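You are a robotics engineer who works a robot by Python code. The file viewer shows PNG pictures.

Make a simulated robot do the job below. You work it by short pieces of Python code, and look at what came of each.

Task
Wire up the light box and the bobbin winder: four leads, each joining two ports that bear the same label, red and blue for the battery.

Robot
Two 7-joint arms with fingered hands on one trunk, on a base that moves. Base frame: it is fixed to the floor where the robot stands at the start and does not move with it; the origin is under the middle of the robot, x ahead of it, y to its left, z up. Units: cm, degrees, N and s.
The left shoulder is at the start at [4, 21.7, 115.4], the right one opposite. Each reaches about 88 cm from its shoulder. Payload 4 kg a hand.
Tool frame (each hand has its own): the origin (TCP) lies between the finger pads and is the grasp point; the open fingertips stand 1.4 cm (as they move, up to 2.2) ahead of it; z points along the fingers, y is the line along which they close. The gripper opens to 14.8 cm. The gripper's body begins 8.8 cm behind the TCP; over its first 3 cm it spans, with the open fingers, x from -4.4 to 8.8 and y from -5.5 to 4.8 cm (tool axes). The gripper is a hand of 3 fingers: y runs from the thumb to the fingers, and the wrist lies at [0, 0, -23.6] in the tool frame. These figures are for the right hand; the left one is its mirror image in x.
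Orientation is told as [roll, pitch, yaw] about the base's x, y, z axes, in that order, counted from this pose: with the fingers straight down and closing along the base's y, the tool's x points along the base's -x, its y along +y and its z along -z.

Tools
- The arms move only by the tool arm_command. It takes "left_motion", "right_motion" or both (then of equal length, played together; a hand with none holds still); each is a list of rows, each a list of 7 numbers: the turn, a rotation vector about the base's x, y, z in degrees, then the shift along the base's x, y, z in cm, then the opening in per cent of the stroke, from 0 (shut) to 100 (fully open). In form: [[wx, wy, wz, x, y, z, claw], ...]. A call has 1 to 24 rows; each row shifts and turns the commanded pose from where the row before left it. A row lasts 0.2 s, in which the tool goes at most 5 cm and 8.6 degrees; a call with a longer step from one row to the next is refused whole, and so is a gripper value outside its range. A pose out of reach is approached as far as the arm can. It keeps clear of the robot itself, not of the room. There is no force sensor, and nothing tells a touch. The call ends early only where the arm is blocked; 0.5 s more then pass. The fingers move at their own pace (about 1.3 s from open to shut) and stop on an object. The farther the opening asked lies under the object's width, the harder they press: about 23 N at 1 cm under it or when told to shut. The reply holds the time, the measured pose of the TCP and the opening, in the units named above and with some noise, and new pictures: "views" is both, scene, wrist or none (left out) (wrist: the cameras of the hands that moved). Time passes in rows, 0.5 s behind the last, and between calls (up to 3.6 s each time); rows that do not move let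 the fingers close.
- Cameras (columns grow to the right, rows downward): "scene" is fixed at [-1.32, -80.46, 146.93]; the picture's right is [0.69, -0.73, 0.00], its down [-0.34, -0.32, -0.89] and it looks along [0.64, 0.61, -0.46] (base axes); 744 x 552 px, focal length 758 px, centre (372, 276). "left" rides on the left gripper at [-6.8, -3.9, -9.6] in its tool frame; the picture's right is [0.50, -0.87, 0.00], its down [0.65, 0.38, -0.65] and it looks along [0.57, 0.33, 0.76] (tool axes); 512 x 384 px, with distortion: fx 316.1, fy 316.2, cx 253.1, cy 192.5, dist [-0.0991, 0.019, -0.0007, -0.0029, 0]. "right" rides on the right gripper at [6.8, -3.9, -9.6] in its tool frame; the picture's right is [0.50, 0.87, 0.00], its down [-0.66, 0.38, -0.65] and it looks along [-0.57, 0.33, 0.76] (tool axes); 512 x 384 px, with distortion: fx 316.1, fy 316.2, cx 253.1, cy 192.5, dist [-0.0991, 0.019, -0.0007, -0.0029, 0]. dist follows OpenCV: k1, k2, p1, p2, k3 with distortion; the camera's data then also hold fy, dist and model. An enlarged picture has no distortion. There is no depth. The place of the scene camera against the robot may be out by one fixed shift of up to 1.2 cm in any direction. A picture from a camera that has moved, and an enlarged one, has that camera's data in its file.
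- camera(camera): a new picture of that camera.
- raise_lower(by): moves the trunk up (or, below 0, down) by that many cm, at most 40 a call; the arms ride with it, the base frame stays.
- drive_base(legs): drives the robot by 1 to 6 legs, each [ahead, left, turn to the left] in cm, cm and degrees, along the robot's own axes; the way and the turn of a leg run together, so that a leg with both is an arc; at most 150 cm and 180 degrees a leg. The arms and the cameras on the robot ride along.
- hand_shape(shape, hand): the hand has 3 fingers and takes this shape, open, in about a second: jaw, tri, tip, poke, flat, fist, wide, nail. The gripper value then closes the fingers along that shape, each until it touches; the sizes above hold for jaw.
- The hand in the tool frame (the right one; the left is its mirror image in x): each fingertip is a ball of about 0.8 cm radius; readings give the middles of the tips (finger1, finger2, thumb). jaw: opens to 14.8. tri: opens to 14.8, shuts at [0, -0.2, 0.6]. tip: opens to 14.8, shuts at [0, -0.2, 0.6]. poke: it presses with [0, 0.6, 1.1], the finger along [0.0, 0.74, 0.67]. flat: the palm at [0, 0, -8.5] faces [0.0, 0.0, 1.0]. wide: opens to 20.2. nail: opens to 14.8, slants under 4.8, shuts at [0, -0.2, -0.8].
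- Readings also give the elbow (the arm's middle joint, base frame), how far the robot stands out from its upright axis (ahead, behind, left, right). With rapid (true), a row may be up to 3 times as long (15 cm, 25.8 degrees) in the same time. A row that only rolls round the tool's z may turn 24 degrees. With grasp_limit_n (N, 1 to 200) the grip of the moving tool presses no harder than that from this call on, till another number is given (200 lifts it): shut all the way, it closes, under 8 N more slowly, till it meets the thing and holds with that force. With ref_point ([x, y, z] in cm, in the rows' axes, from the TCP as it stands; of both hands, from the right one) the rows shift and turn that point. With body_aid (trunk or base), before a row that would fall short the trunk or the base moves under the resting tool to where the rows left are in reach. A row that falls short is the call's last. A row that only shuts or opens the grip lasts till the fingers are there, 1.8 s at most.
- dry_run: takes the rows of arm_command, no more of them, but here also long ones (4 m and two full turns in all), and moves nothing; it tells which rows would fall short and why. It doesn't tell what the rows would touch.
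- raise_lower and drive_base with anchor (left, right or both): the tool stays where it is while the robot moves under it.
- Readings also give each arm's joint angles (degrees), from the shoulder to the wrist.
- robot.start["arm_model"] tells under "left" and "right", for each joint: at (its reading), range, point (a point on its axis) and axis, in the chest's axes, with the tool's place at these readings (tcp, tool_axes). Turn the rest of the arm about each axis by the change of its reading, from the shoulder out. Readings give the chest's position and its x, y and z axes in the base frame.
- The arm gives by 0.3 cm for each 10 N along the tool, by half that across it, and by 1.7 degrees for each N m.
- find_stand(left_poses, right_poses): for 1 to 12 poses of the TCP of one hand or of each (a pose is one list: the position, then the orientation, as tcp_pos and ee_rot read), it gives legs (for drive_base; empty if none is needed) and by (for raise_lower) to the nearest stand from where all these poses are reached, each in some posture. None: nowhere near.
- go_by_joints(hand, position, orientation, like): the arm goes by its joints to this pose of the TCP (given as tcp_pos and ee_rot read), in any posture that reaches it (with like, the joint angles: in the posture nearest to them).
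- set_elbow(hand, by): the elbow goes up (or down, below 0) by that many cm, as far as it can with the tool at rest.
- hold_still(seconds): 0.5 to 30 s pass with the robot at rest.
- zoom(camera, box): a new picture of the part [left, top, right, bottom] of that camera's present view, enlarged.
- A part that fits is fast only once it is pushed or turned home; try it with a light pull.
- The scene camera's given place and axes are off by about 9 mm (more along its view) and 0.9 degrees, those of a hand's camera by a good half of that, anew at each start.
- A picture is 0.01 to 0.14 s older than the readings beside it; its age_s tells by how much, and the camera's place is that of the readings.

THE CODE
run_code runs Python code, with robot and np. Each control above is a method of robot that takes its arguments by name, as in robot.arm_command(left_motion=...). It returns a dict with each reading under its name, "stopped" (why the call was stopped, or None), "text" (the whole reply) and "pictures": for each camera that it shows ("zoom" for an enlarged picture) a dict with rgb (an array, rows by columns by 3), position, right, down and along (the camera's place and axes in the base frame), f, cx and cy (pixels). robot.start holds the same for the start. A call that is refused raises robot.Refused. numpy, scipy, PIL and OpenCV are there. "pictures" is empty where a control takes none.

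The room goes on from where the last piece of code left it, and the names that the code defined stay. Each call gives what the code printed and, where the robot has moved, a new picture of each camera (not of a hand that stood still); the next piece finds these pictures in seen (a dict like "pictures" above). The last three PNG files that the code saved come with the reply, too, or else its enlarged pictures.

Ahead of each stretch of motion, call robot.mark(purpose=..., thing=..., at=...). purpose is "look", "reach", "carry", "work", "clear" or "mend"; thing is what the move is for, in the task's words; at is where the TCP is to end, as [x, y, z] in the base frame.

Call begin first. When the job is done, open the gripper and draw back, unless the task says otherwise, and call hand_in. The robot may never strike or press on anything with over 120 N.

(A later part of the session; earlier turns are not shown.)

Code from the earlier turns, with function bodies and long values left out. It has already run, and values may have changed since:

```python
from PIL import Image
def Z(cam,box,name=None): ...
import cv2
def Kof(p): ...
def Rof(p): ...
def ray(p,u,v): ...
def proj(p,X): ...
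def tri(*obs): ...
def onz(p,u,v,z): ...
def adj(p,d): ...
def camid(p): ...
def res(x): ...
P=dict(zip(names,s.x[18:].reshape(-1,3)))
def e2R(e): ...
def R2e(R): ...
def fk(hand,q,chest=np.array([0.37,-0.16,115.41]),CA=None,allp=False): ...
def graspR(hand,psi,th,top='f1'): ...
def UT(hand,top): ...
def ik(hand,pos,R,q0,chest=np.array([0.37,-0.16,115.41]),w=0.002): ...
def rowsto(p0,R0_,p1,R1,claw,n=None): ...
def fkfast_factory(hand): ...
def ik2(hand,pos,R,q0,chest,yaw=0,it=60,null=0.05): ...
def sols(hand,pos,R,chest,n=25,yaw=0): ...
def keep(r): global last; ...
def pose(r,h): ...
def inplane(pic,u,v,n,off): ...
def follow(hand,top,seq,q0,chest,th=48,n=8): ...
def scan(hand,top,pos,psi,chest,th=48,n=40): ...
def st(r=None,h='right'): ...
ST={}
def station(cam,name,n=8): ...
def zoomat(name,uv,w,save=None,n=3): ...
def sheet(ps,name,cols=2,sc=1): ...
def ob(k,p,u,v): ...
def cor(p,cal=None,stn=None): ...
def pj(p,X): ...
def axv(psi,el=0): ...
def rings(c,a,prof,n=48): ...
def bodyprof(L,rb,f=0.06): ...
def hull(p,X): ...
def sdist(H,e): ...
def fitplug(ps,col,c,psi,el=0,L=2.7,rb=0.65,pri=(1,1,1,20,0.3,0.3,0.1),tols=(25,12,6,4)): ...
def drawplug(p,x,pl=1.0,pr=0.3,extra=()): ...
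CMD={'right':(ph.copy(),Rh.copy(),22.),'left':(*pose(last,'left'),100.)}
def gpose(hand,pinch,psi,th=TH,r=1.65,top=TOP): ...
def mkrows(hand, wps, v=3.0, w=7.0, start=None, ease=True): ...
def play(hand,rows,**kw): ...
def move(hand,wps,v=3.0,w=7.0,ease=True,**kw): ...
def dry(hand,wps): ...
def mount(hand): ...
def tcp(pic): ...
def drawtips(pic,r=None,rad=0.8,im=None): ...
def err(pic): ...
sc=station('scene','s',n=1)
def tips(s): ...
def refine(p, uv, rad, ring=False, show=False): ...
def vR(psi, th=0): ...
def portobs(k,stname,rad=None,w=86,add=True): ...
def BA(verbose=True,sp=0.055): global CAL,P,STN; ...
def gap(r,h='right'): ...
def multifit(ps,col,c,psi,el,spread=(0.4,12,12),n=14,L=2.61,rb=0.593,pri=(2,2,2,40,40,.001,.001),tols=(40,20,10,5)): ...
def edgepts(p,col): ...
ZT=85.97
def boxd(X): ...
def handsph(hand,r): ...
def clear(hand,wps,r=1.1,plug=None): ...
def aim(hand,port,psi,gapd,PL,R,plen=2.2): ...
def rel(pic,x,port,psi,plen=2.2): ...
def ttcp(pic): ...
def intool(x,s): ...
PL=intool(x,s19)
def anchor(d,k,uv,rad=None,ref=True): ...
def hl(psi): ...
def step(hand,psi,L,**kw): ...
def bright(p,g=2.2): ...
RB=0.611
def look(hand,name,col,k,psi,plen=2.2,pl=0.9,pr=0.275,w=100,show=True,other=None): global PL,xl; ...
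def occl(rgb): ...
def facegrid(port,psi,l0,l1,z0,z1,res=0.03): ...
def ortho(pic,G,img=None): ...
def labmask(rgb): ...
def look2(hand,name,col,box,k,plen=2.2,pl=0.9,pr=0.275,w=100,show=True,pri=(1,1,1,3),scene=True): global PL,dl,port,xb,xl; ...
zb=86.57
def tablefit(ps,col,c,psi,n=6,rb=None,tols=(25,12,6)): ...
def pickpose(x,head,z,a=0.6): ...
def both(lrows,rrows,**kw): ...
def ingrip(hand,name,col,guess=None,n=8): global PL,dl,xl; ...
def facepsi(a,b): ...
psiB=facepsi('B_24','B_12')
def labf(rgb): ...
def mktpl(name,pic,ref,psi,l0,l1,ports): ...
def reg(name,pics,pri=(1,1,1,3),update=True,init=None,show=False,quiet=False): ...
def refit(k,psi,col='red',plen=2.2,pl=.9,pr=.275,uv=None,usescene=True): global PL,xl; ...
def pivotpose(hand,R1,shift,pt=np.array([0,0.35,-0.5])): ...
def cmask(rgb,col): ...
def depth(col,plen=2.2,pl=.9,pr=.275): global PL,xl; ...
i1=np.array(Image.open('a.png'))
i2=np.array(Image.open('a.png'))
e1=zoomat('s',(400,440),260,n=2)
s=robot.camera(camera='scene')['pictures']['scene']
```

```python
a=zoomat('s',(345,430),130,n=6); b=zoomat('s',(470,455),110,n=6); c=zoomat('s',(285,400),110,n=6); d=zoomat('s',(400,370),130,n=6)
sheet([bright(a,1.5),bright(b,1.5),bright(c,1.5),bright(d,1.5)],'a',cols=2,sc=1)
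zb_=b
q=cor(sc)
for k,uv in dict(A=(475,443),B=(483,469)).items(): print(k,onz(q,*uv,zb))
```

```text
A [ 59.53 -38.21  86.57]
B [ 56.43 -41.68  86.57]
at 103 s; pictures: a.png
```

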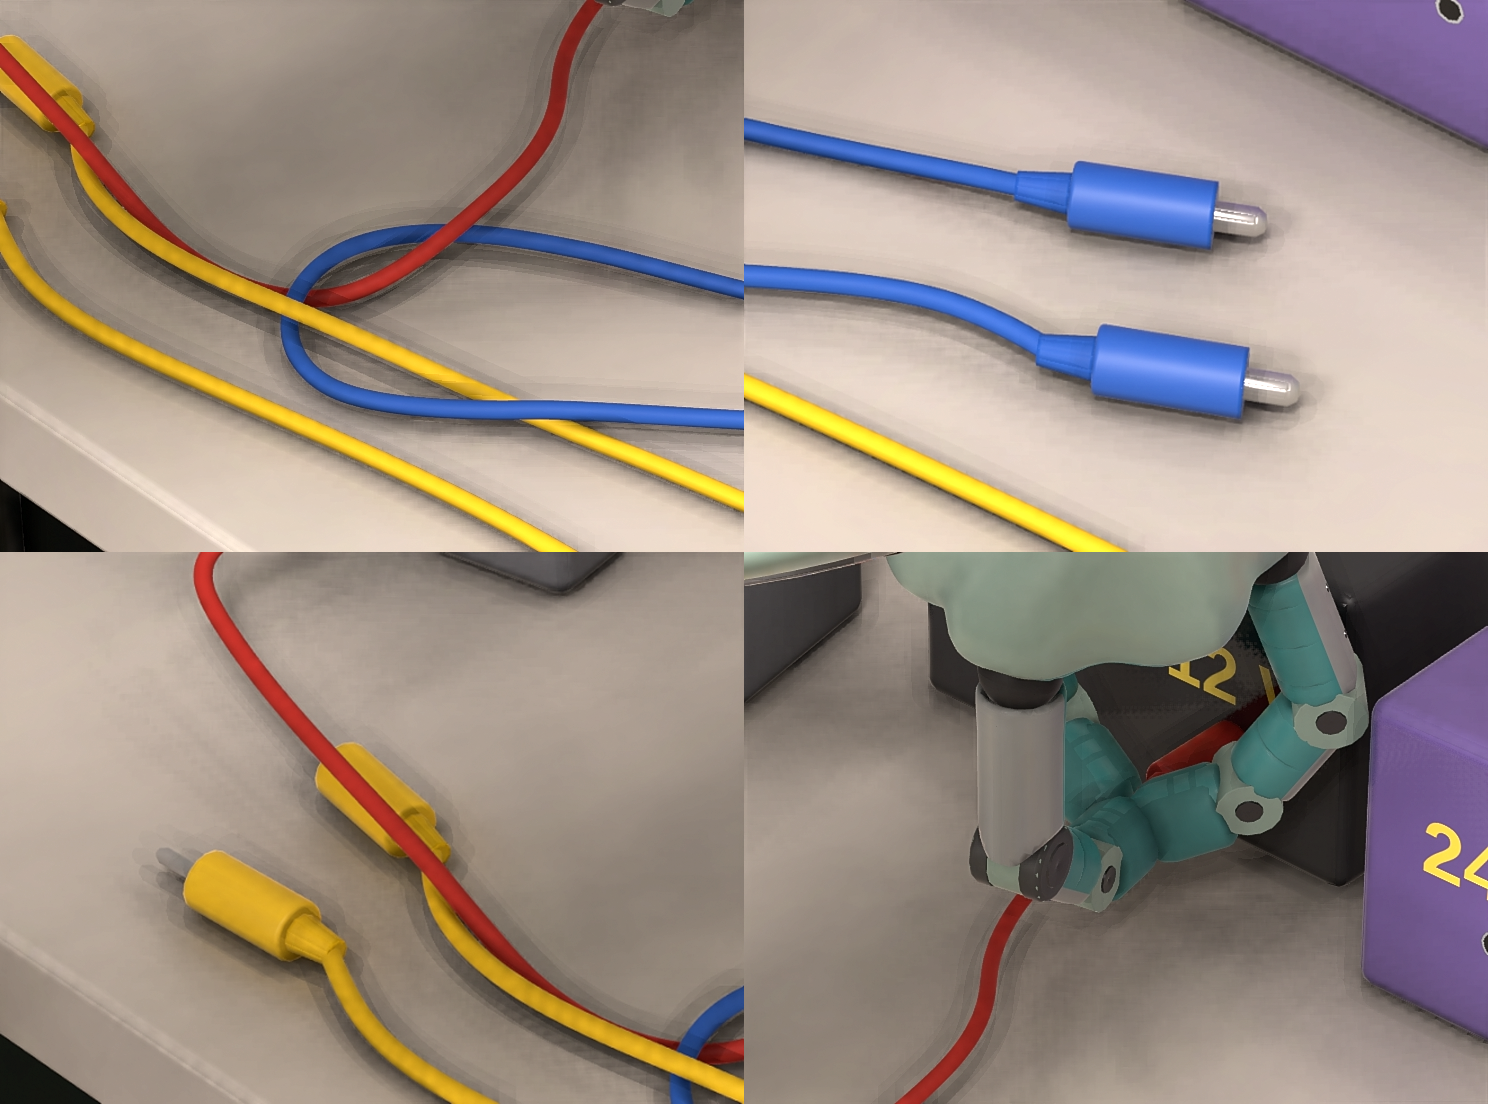

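```python
bz=zoomat('s',(478,455),90,n=8)
xA=tablefit([bz],'blue',(59.5,-38.2),-55); xB=tablefit([bz],'blue',(56.4,-41.7),-55)
im=drawplug(bz,xA,.9,.275); q=dict(bz); q['rgb']=im; im=drawplug(q,xB,.9,.275); sheet([im],'a',cols=1,sc=1.4)
for dh in (15,20,25):
    head=xA[3]+dh; g=pickpose(xA,head,85.75,0.9); R=vR(head,0)
    S=handsph('right',1.9); print(dh,g,{k:round(float((d-S[:,3]).min()),2) for k,d in boxd(g+S[:,:3]@R.T).items()})
p,R,c=CMD['right']
for r_ in (0.9,1.5,1.9):
    S=handsph('right',r_); print(r_,{k:round(float((d-S[:,3]).min()),2) for k,d in boxd(p+S[:,:3]@R.T).items()})
head=xA[3]+22; g=pickpose(xA,head,85.75,0.9)
dry('right',[(p+[-1.5,0,4],R,16),(g+[-1,0,6],vR(head,0),16),(g,vR(head,0),16)])
```

```text
table fit 265 [ 59.28 -38.17  86.57 -60.13]
table fit 280 [ 56.08 -41.16  86.57 -60.56]
15 [ 57.7  -35.77  85.75] {'LB': 15.37, 'B': 5.84, 'W': 0.15, 'C': 10.03, 'wall': 12.45, 'spool': 5.04}
20 [ 57.66 -35.82  85.75] {'LB': 15.16, 'B': 6.55, 'W': 0.34, 'C': 10.03, 'wall': 12.66, 'spool': 5.08}
25 [ 57.63 -35.86  85.75] {'LB': 15.06, 'B': 6.83, 'W': 0.57, 'C': 10.02, 'wall': 12.9, 'spool': 5.2}
0.9 {'LB': 6.17, 'B': 0.01, 'W': 0.5, 'C': 18.45, 'wall': 9.92, 'spool': 3.97}
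1.5 {'LB': 6.17, 'B': -0.05, 'W': 0.06, 'C': 17.99, 'wall': 9.51, 'spool': 3.37}
1.9 {'LB': 6.17, 'B': -0.28, 'W': -0.24, 'C': 17.69, 'wall': 9.24, 'spool': 2.97}
every row is in reach
right fingertips at the last pose, as now bent (base frame): [[58.6, -35.4, 86.4], [57.4, -36.5, 86.4], [57.2, -35.5, 86.4]]
at 103 s; pictures: scene, a.png
```

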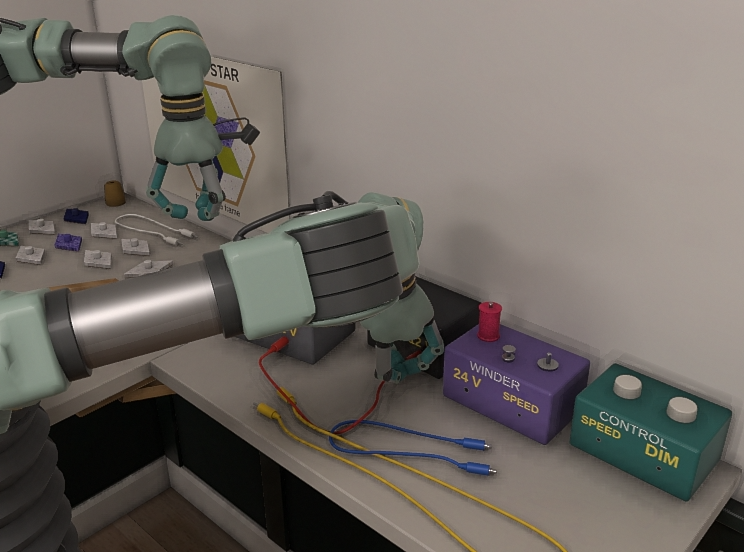

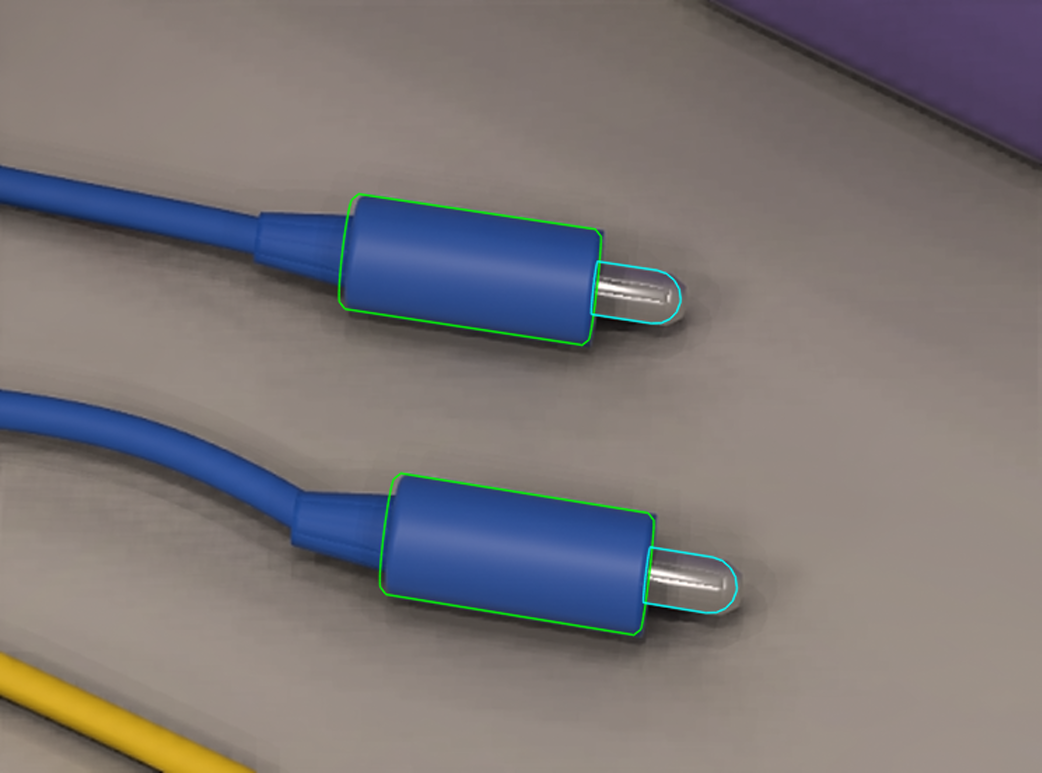

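```python
p,R,c=CMD['right']
head=xA[3]+23; g=pickpose(xA,head,85.75,0.9); Rg=vR(head,0)
wps=[(p+[-0.7,0,0.9],R,16),(p+[-2.0,0,3.2],R,16),(np.array([58.8,-27.5,92.6]),vR(-5,7),16),(g+[-0.3,0.2,4.2],Rg,16)]
clear('right',wps,r=1.9)
robot.mark(purpose='clear',thing='red lead',at=list(map(float,wps[1][0])))
rows=[[0,0,0,0,0,0,9],[0,0,0,-0.25,0,0.1,14],[0,0,0,-0.45,0,0.8,16],[0,0,0,-1.3,0,2.3,16]]
play('right',rows)
robot.mark(purpose='reach',thing='blue lead',at=list(map(float,g)))
move('right',wps[2:],v=3,w=7)
s=station('right','r40',n=2)
dA=zoomat('r40',pj(cor(s),xA[:3]-1.0*axv(xA[3])),130,n=2)
xA2=tablefit([dA],'blue',xA[:2],xA[3])
sheet([bright(s,1.4),drawplug(bright(dA,1.4),xA2,.9,.275)],'a',sc=1.4)
```

```text
{'B': (0.13, 9, 0.04), 'W': (-0.2, 10, 0.04)}
t 105.3 stopped None [61.65, -22.98, 91.66] [12.8, 0.1, -76.1] w 2.27 [[1.68, 0.96, -0.8], [-1.7, 0.97, -0.86], [0.05, -1.85, -0.79]] q [105.3, 35.2, -118.3, 84.5, 117.4, -72.1, 53.0] el [34.63, -40.77, 122.46] chest [0.63, -0.07, 115.59]
  meas-cmd [ 0.04 -0.12 -0.03] [0.05 0.22 0.08]
t 107.8 stopped None [57.36, -35.8, 89.82] [0.3, -0.1, -127.0] w 2.27 [[1.68, 0.96, -0.8], [-1.7, 0.97, -0.86], [0.05, -1.85, -0.79]] q [105.9, 43.6, -122.9, 76.3, 131.4, -85.4, 88.6] el [31.79, -45.01, 121.55] chest [0.47, -0.02, 115.3]
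  meas-cmd [ 0.02 -0.15 -0.13] [-0.26 -0.18  0.13]
r40 pos [ 58.13 -28.    99.46] sd [0. 0. 0.] rot sd [0. 0. 0.]
table fit 24 [ 58.78 -37.57  86.57 -53.81]
at 108 s; pictures: scene, right, a.png
```

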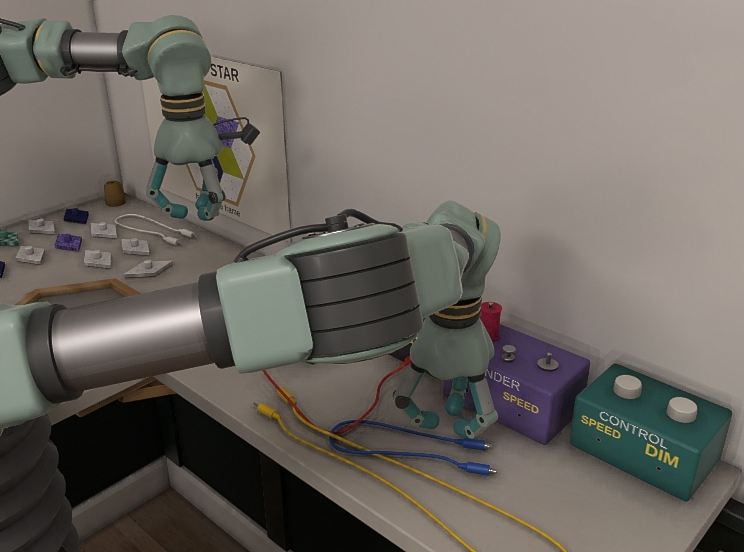

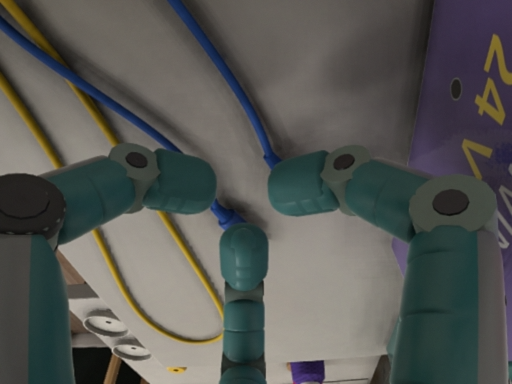

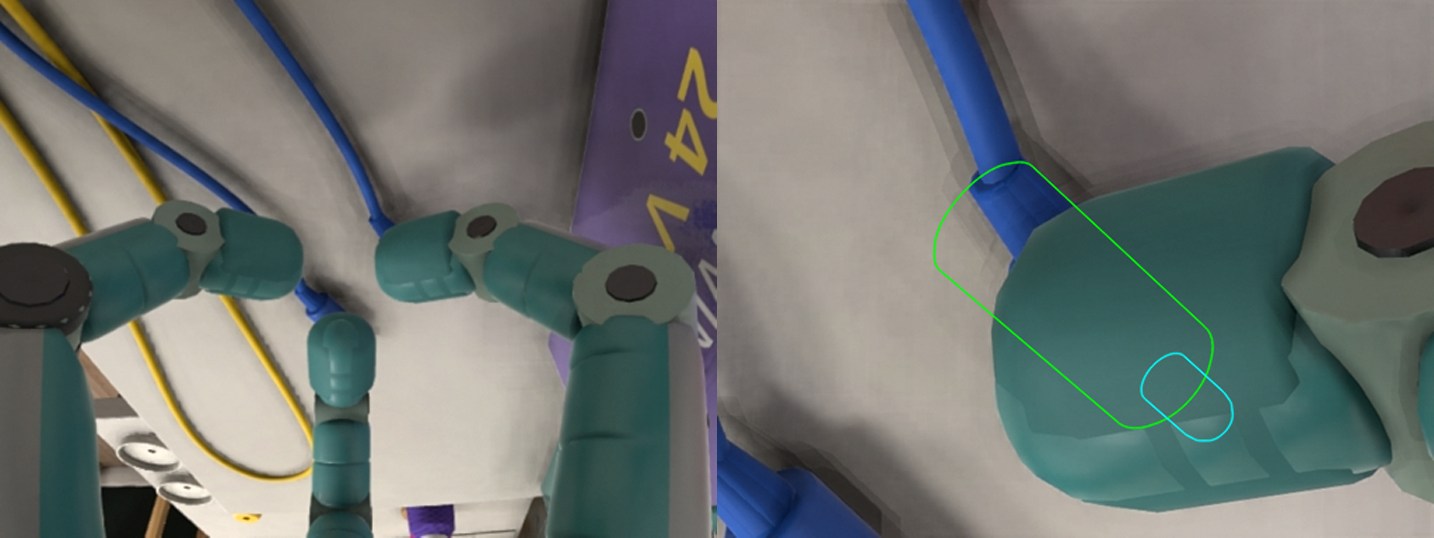

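```python
q=cor(dA); t=onz(q,198.6,127,zb); print('tail hand',t,'tail scene',xA[:3]-2.34*axv(xA[3]))
print('cord',onz(q,150,0,ZT+.25), onz(q,180,80,ZT+.4))
s=ST['r40'];q=cor(s)
for uv in [(178,5),(215,55),(250,110),(265,145)]: print(onz(q,*uv,ZT+.25))
print('U',[onz(q,*uv,ZT+.2) for uv in [(100,240),(140,310),(190,342),(220,335),(215,300)]])
z,c,im=portobs('W_24','r40')
sheet([drawplug(bright(dA,1.4),xA,.9,.275,[xA[:3]-2.34*axv(xA[3])]),im,bright(zoomat('s',(420,350),80,n=4),1.6)],'a',cols=2,sc=1)
```

```text
tail hand [ 58.18 -36.15  86.57] tail scene [ 58.12 -36.14  86.57]
cord [ 57.78 -34.57  86.22] [ 58.02 -35.59  86.37]
[ 55.6  -29.43  86.22]
[ 56.57 -31.38  86.22]
[ 57.62 -33.9   86.22]
[ 58.09 -35.78  86.22]
U [array([ 47.07, -41.43,  86.17]), array([ 46.38, -50.19,  86.17]), array([ 48.89, -56.59,  86.17]), array([ 52.03, -55.38,  86.17]), array([ 52.86, -49.25,  86.17])]
W_24 pred [246.72 203.77] found [258.7  185.31] [ 58.6 109.2]
at 108 s; pictures: a.png
```

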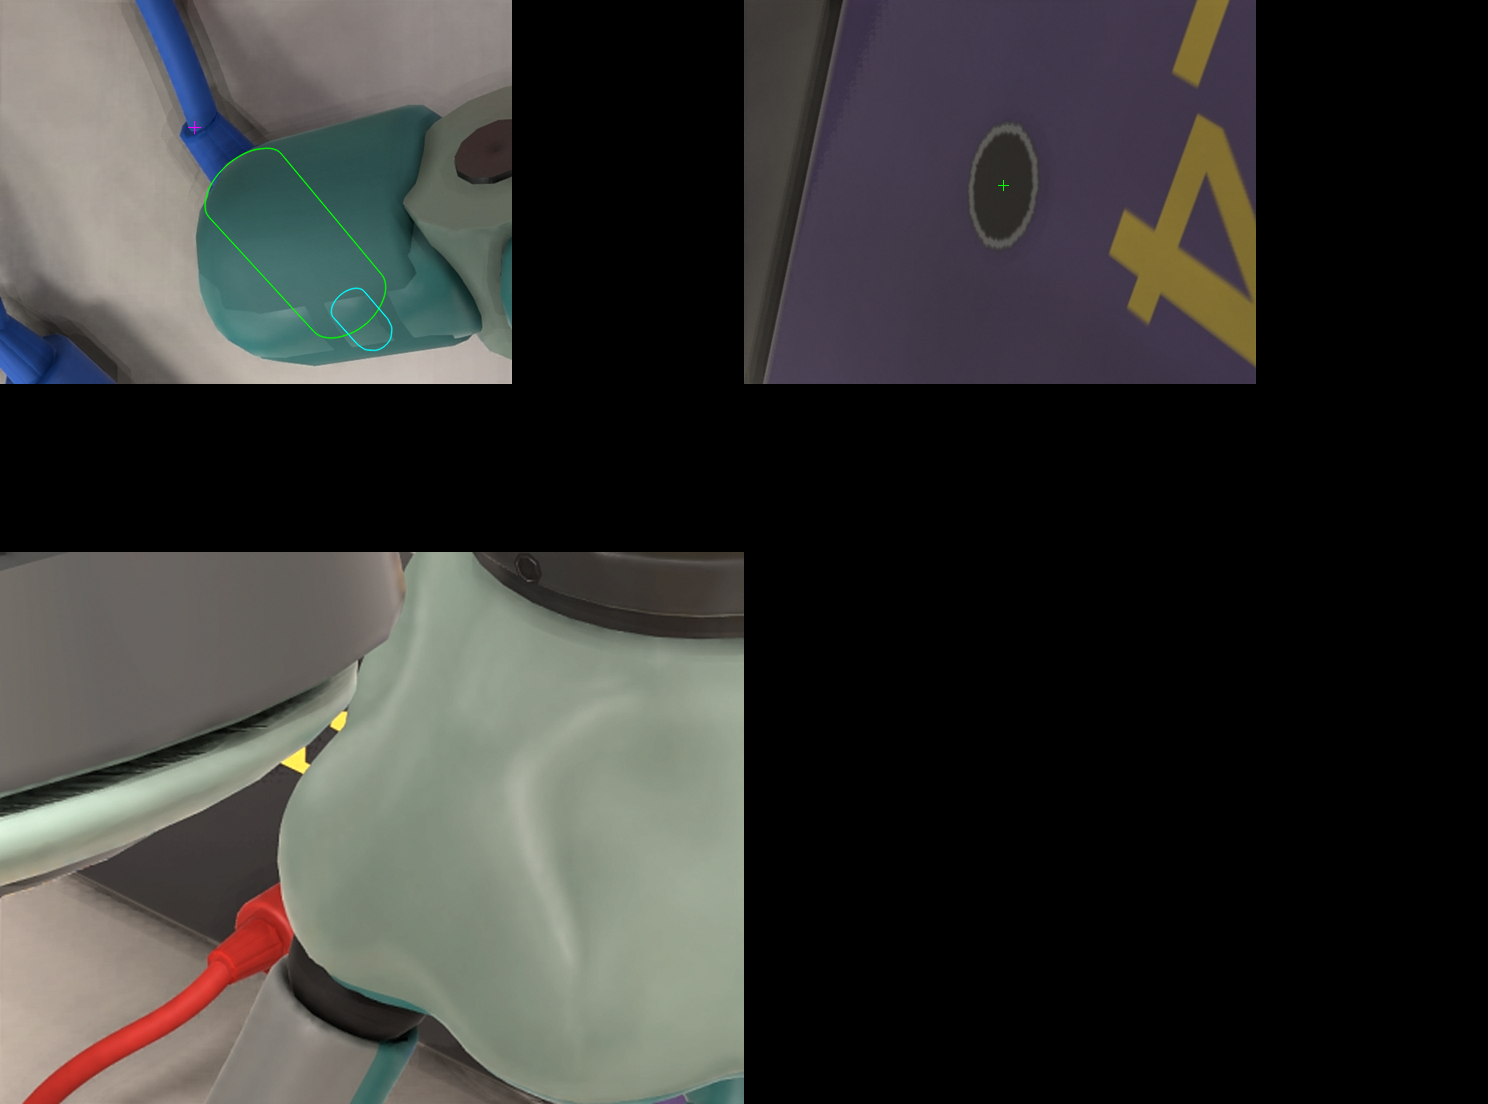

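```python
ob('W_24',z,*c)
g=pickpose(xA,head,85.75,0.9)+[0.03,0.05,0]
robot.mark(purpose='reach',thing='blue lead',at=list(map(float,g)))
rows=mkrows('right',[(g+[0,0,1.0],Rg,16),(g,Rg,16)],v=1.3,w=6)
rows+=[[0,0,0,0,0,0,0]]*4
play('right',rows,grasp_limit_n=5)
s=station('right','r41',n=1)
sheet([bright(zoomat('r41',(262,190),200,n=2),1.5),bright(zoomat('s',(468,438),100,n=3),1.5)],'a',sc=1.1)
```

```text
t 110.5 stopped None [57.7, -35.74, 86.0] [0.2, 0.2, -127.0] w 0.23 [[0.62, 0.71, -0.81], [-1.07, 0.42, -0.82], [0.04, -0.75, -0.75]] q [100.7, 42.9, -121.9, 73.9, 128.2, -81.2, 86.2] el [32.28, -44.34, 119.4] chest [0.52, 0.0, 115.33]
  meas-cmd [0.03 0.06 0.25] [ 0.04 -0.28  0.13]
r41 pos [ 58.67 -28.05  95.58] sd [0. 0. 0.] rot sd [0. 0. 0.]
at 111 s; pictures: scene, right, a.png
```

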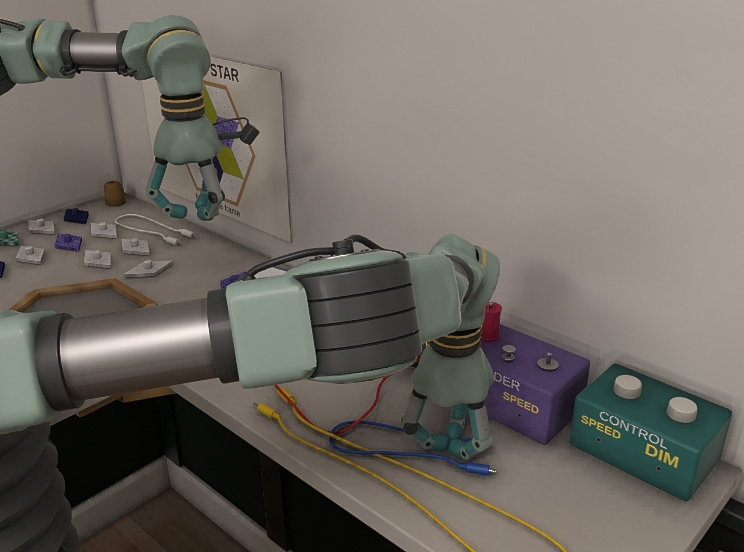

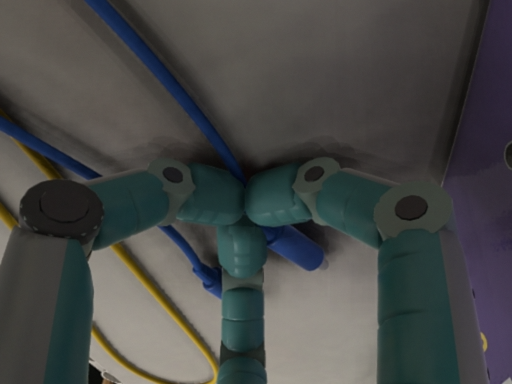

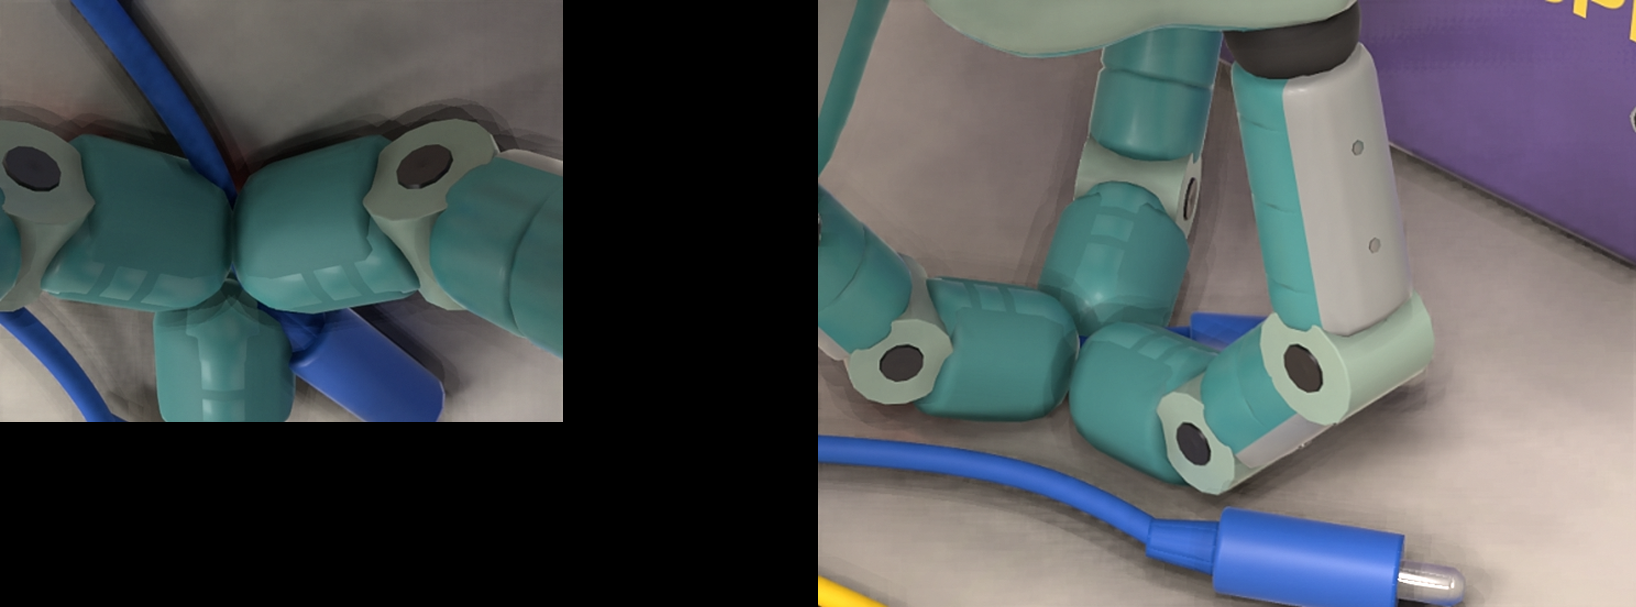

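```python
robot.mark(purpose='carry',thing='blue lead',at=[63.0,-15.9,89.0])
step('right',0,[(0,0,.5),(0,0,.7),(0,0,.8),(0,0,.8),(0,0,.7),(0,0,.5)])
ingrip('right','r42','blue',n=6)
es=zoomat('s',pj(cor(sc),xl[:3]-1*axv(xl[3])),110,n=3)
sheet([drawplug(bright(dl,1.5),xl,0.9,.275),drawplug(bright(es,1.5),xl,0.9,.275)],'a',sc=1.2)
```

```text
t 112.5 stopped None [57.62, -35.86, 89.57] [0.1, 0.0, -126.9] w 0.06 [[0.72, 0.52, -0.83], [-1.0, 0.57, -0.81], [0.04, -0.75, -0.75]] q [104.8, 43.4, -121.8, 75.0, 131.3, -85.9, 88.0] el [31.82, -44.79, 121.06] chest [0.68, -0.11, 115.19]
  meas-cmd [-0.05 -0.06 -0.18] [-0.06 -0.08  0.23]
r42 pos [ 58.51 -28.13  99.14] sd [0. 0. 0.] rot sd [0. 0. 0.]
best 319 [ 59.57 -38.37  89.89 -45.55  -3.85   2.62   0.61]
tool: centre [-0.74  3.07 -0.34] axis [-0.15  0.99  0.07] tail [-0.39  0.77 -0.5 ] pin tip [-1.06  5.24 -0.19]
yaw in grip 8.5 sag 4.0
at 114 s; pictures: scene, right, a.png
```

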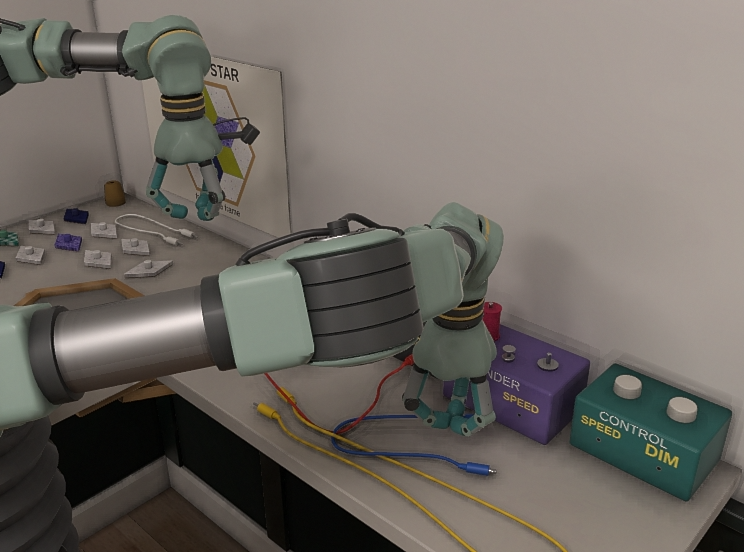

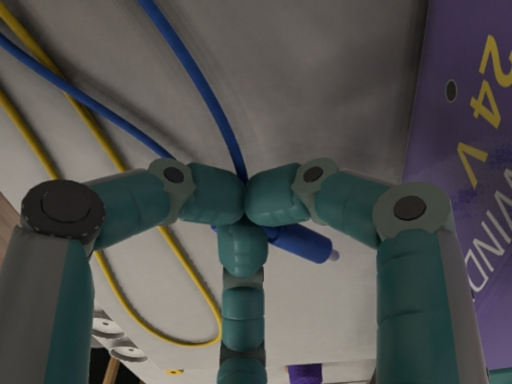

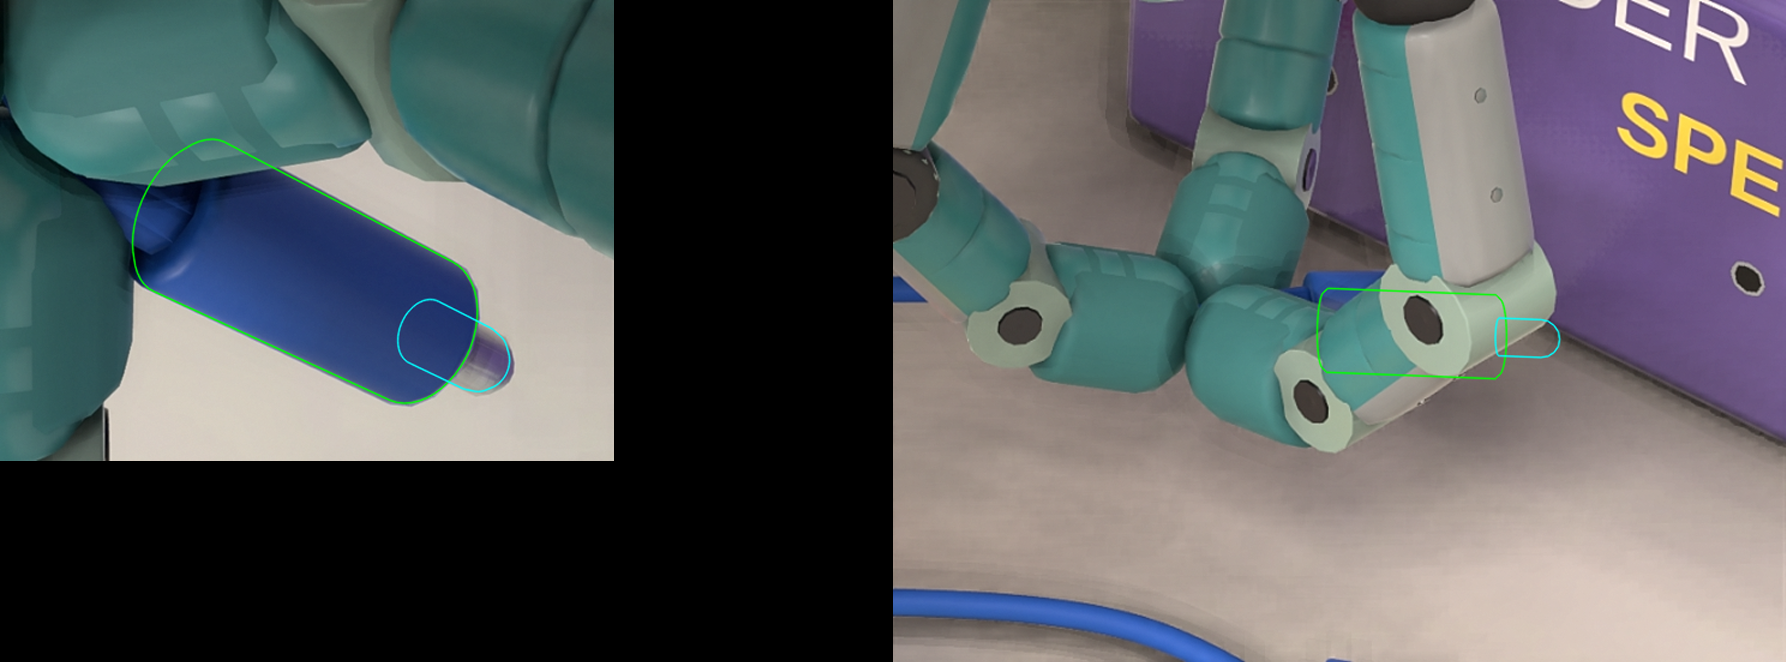

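```python
R1=vR(psiB+8,8); tgt=aim('right',P['B_24'],psiB,1.3,PL,R1); print(tgt)
wps=[(np.array([57.0,-31.5,91.0]),vR(-25,2),0),(np.array([57.2,-24.0,91.6]),vR(-5,5),0),(np.array([58.6,-17.8,90.3]),R1,0),(tgt,R1,0)]
clear('right',wps,r=0.9,plug=PL); 
robot.mark(purpose='carry',thing='blue lead',at=list(map(float,tgt)))
move('right',wps,v=1.7,w=5)
e=look2('right','r43','blue','B','B_24')
```

```text
[ 60.51 -15.61  88.03]
{'LB': (0.13, 4, 1.0), 'B': (1.28, 25, 1.0), 'W': (1.59, 4, 0.03)}
t 117.5 stopped None [60.5, -15.75, 88.07] [7.9, 0.0, -81.1] w 0.0 [[0.72, 0.62, -0.73], [-0.86, 0.45, -0.8], [0.09, -0.63, -0.76]] q [98.4, 26.3, -112.4, 81.1, 117.2, -79.4, 67.4] el [37.69, -35.14, 119.2] chest [0.65, -0.14, 115.38]
  meas-cmd [-0.01 -0.14  0.04] [-0.02  0.1   0.08]
r43 pos [54.29 -9.81 97.02] sd [0. 0. 0.] rot sd [0. 0. 0.]
reg B [ 67.33 -22.81  88.9    0.52] moved [ 0.16  0.03 -0.05 -0.3 ] rms 0.023 seen 0.50
best 330 [ 63.6  -15.98  88.63   1.22   1.61   2.62   0.61]
tool: centre [-0.73  3.07 -0.13] axis [-0.13  0.99  0.11] tail [-0.42  0.78 -0.39] pin tip [-1.02  5.24  0.11]
tip rel port: ahead -1.47 left -0.11 up -0.22 | yaw 0.7 pitch 1.6
tcp-cmd [-0.01 -0.12  0.03]
at 117 s; pictures: scene, right, a.png
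```

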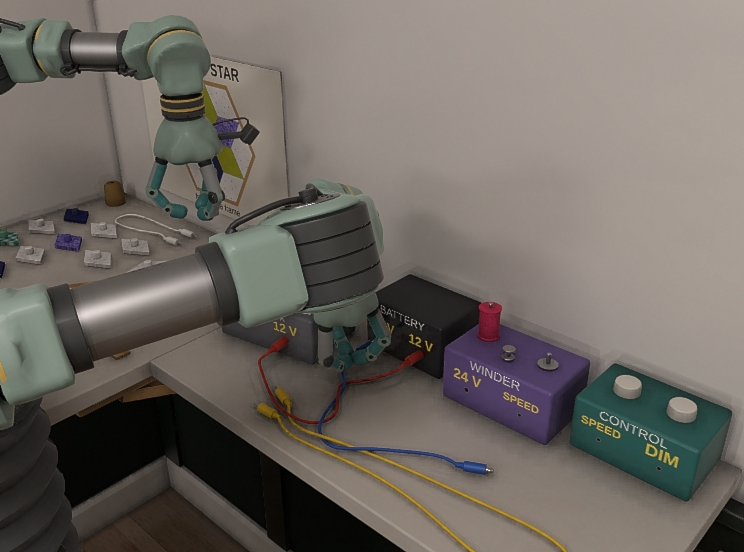

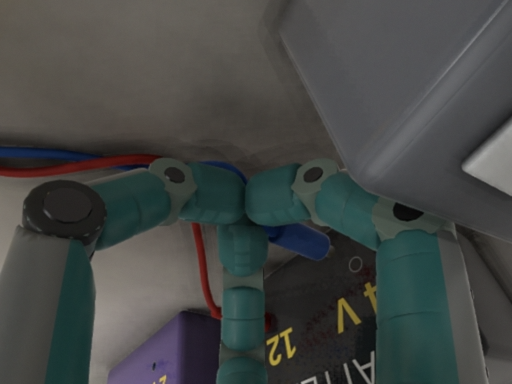

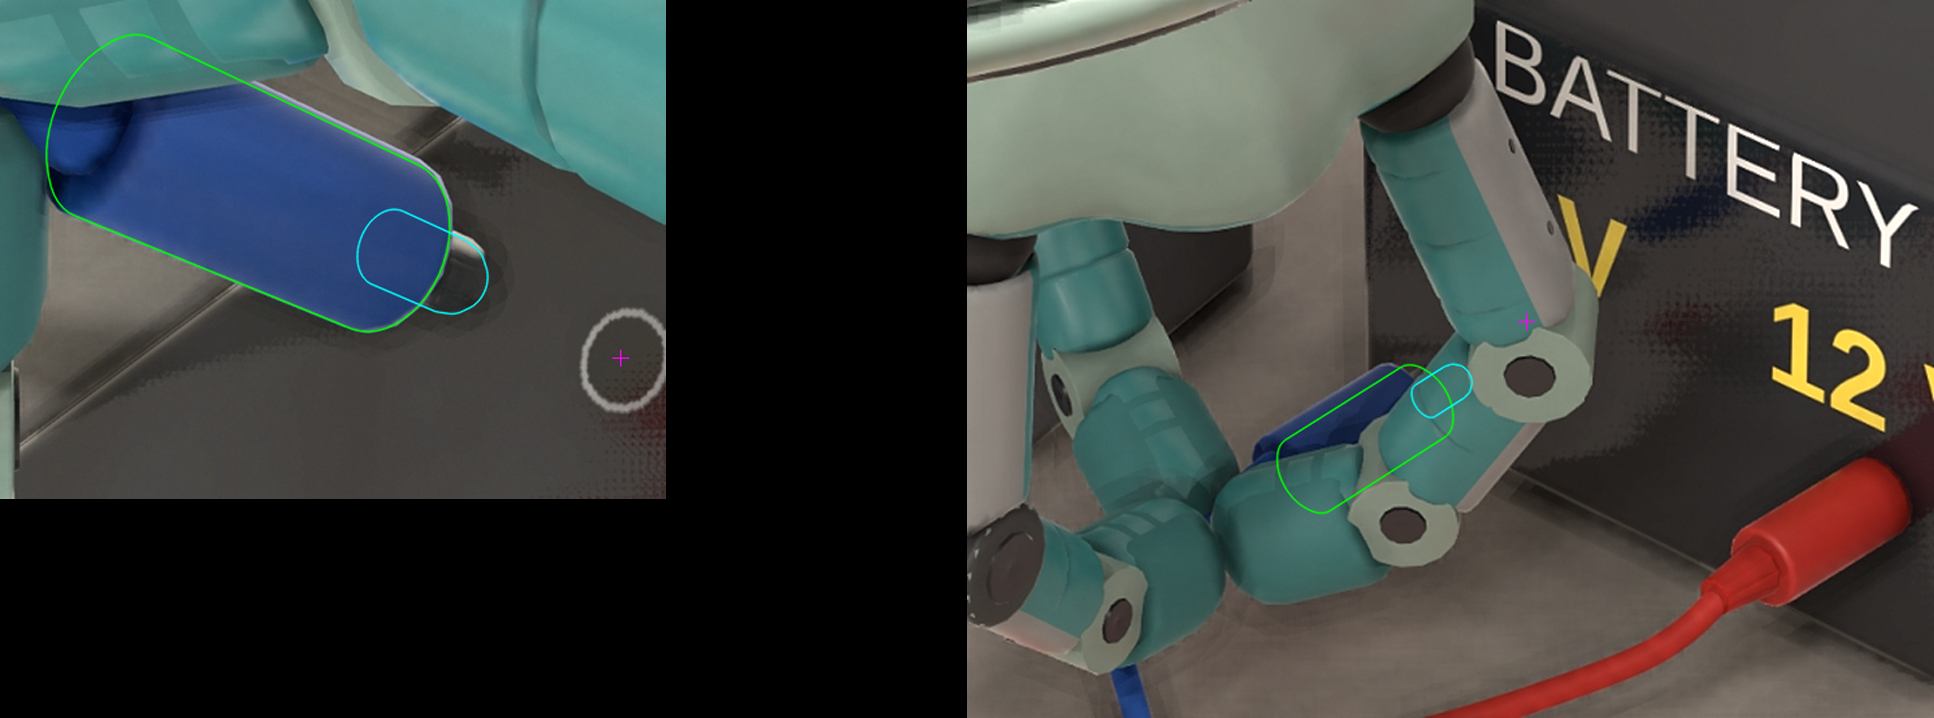

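```python
dl=zoomat('r43',pj(cor(ST['r43']),xl[:3]+1.1*axv(xl[3])),120,n=4)
e=refit('B_24',psiB,'blue')
m=cmask(dl['rgb'],'blue'); Image.fromarray(cv2.resize((m*80).clip(0,255).astype(np.uint8),None,fx=1.5,fy=1.5)).save('b.png')
```

```text
anchor [420.  271.5] [-0.09 -0.11 -0.05]
plug [ 63.51 -16.11  88.56] psi 1.9 el 2.5 L 2.62 r 0.611 n [287] rms 0.45
tip rel port: ahead -1.37 left -0.16 up -0.29 | yaw 1.1 pitch 2.5
plug [ 63.22 -15.9   88.8 ] psi 0.5 el 1.0 L 2.62 r 0.593 n [287, 82] rms 0.40
tip rel port: ahead -1.65 left -0.01 up -0.11 | yaw -0.3 pitch 1.0
tool: centre [-0.49  2.85 -0.39] axis [-0.14  0.98  0.12] tail [-0.16  0.56 -0.67] pin tip [-0.81  5.01 -0.12]
tcp-cmd [-0.1  -0.23 -0.02]
at 117 s; pictures: a.png, b.png
```

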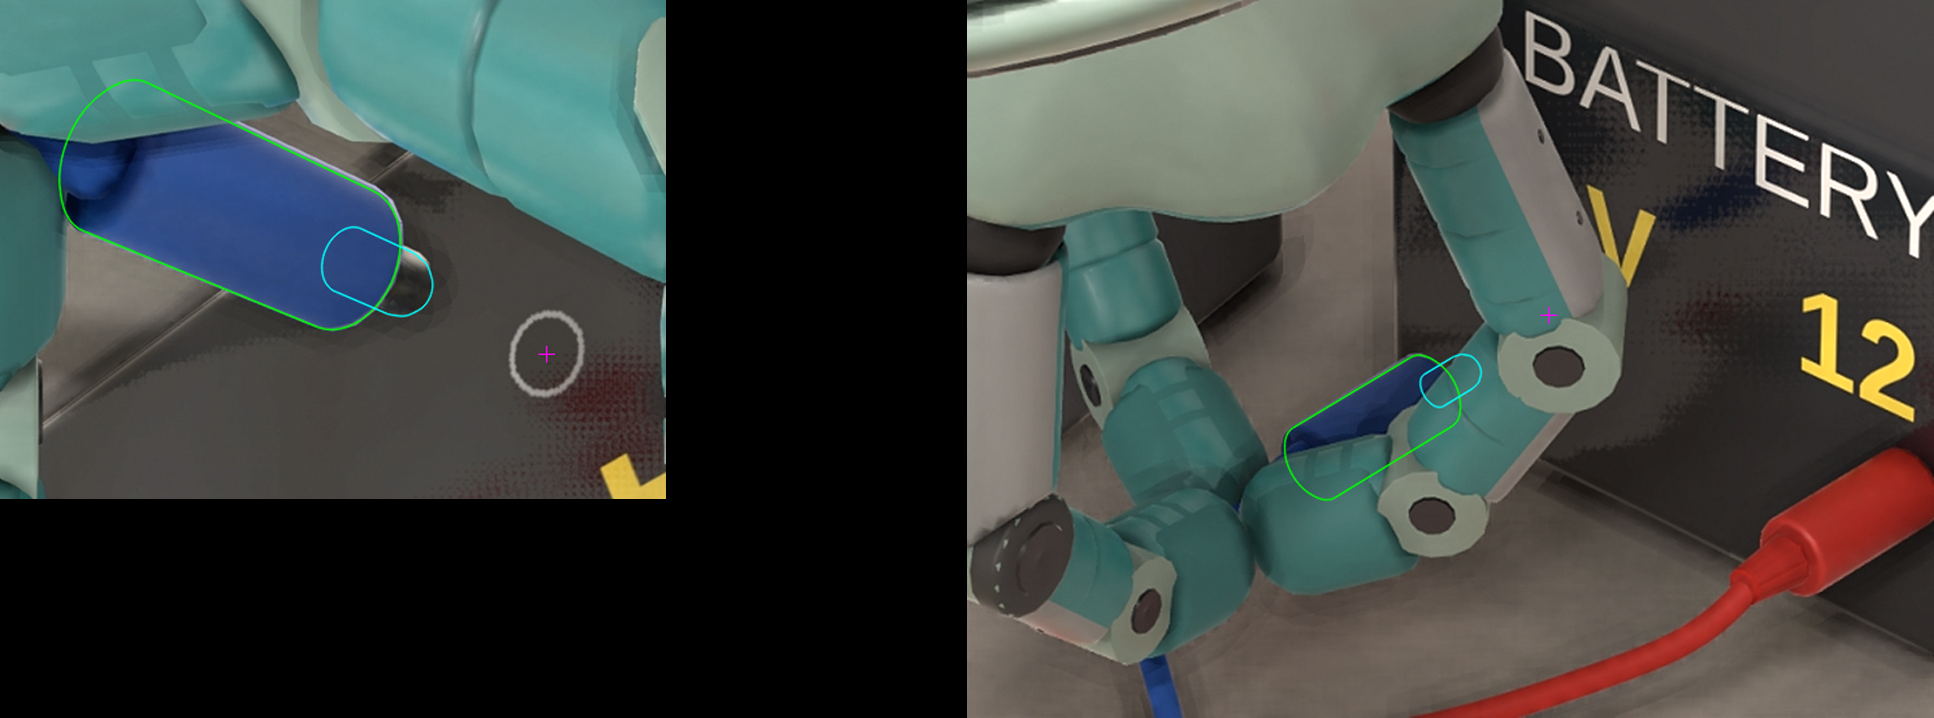

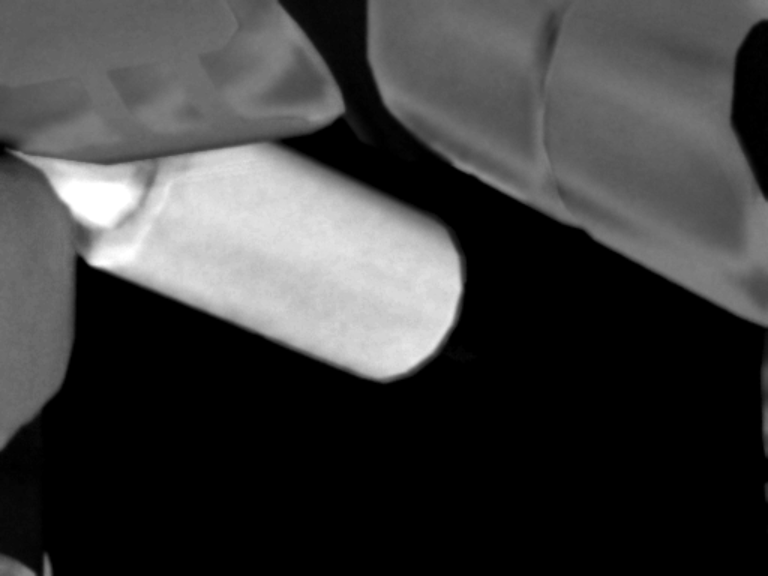

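```python
robot.mark(purpose='work',thing='blue lead',at=[63.4,-15.6,88.1])
step('right',psiB,[(0.5,0,0.05),(0.5,0,0.05),(0.35,0,0)])
def again(hand,name,col,k,psi,plen=2.2,pl=.9,pr=.275,w=110,usescene=True):
    global dl,xl,port
    s=station(hand,name,n=2);p,R=tcp(s);a=R@PL[1];c=p+R@PL[0]
    dl=zoomat(name,pj(cor(s),c+1.0*a),w,n=4);port=P[k]
    xl=multifit([dl],col,c,np.degrees(np.arctan2(a[1],a[0])),np.degrees(np.arcsin(a[2])),L=2.62,rb=RB,n=3,spread=(.15,4,4))
    return refit(k,psi,col,plen,pl,pr,usescene=usescene)
e=again('right','r44','blue','B_24',psiB)
```

```text
t 118.5 stopped None [61.88, -15.72, 88.14] [8.0, 0.0, -81.1] w 0.0 [[0.72, 0.62, -0.73], [-0.86, 0.45, -0.8], [0.09, -0.63, -0.76]] q [97.7, 24.9, -111.6, 76.8, 118.4, -80.1, 64.8] el [38.12, -34.58, 118.94] chest [0.66, -0.15, 115.38]
  meas-cmd [ 0.02 -0.13  0.01] [-0.   -0.    0.08]
r44 pos [55.46 -9.75 97.11] sd [0. 0. 0.] rot sd [0. 0. 0.]
best 292 [ 64.73 -15.84  88.71   2.84   2.56   2.62   0.61]
anchor [344.2 235.5] [ 0.05 -0.04  0.11]
plug [ 64.78 -15.89  88.82] psi 2.8 el 2.6 L 2.62 r 0.611 n [317] rms 0.65
tip rel port: ahead -0.10 left 0.07 up -0.03 | yaw 2.0 pitch 2.6
plug [ 64.67 -15.81  88.91] psi 1.9 el 1.5 L 2.65 r 0.604 n [317, 71] rms 0.80
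tip rel port: ahead -0.21 left 0.11 up 0.02 | yaw 1.1 pitch 1.5
tool: centre [-0.58  2.97 -0.27] axis [-0.12  0.99  0.11] tail [-0.3   0.67 -0.53] pin tip [-0.85  5.14 -0.03]
tcp-cmd [-0.15 -0.09  0.1 ]
at 118 s; pictures: scene, right, a.png
```

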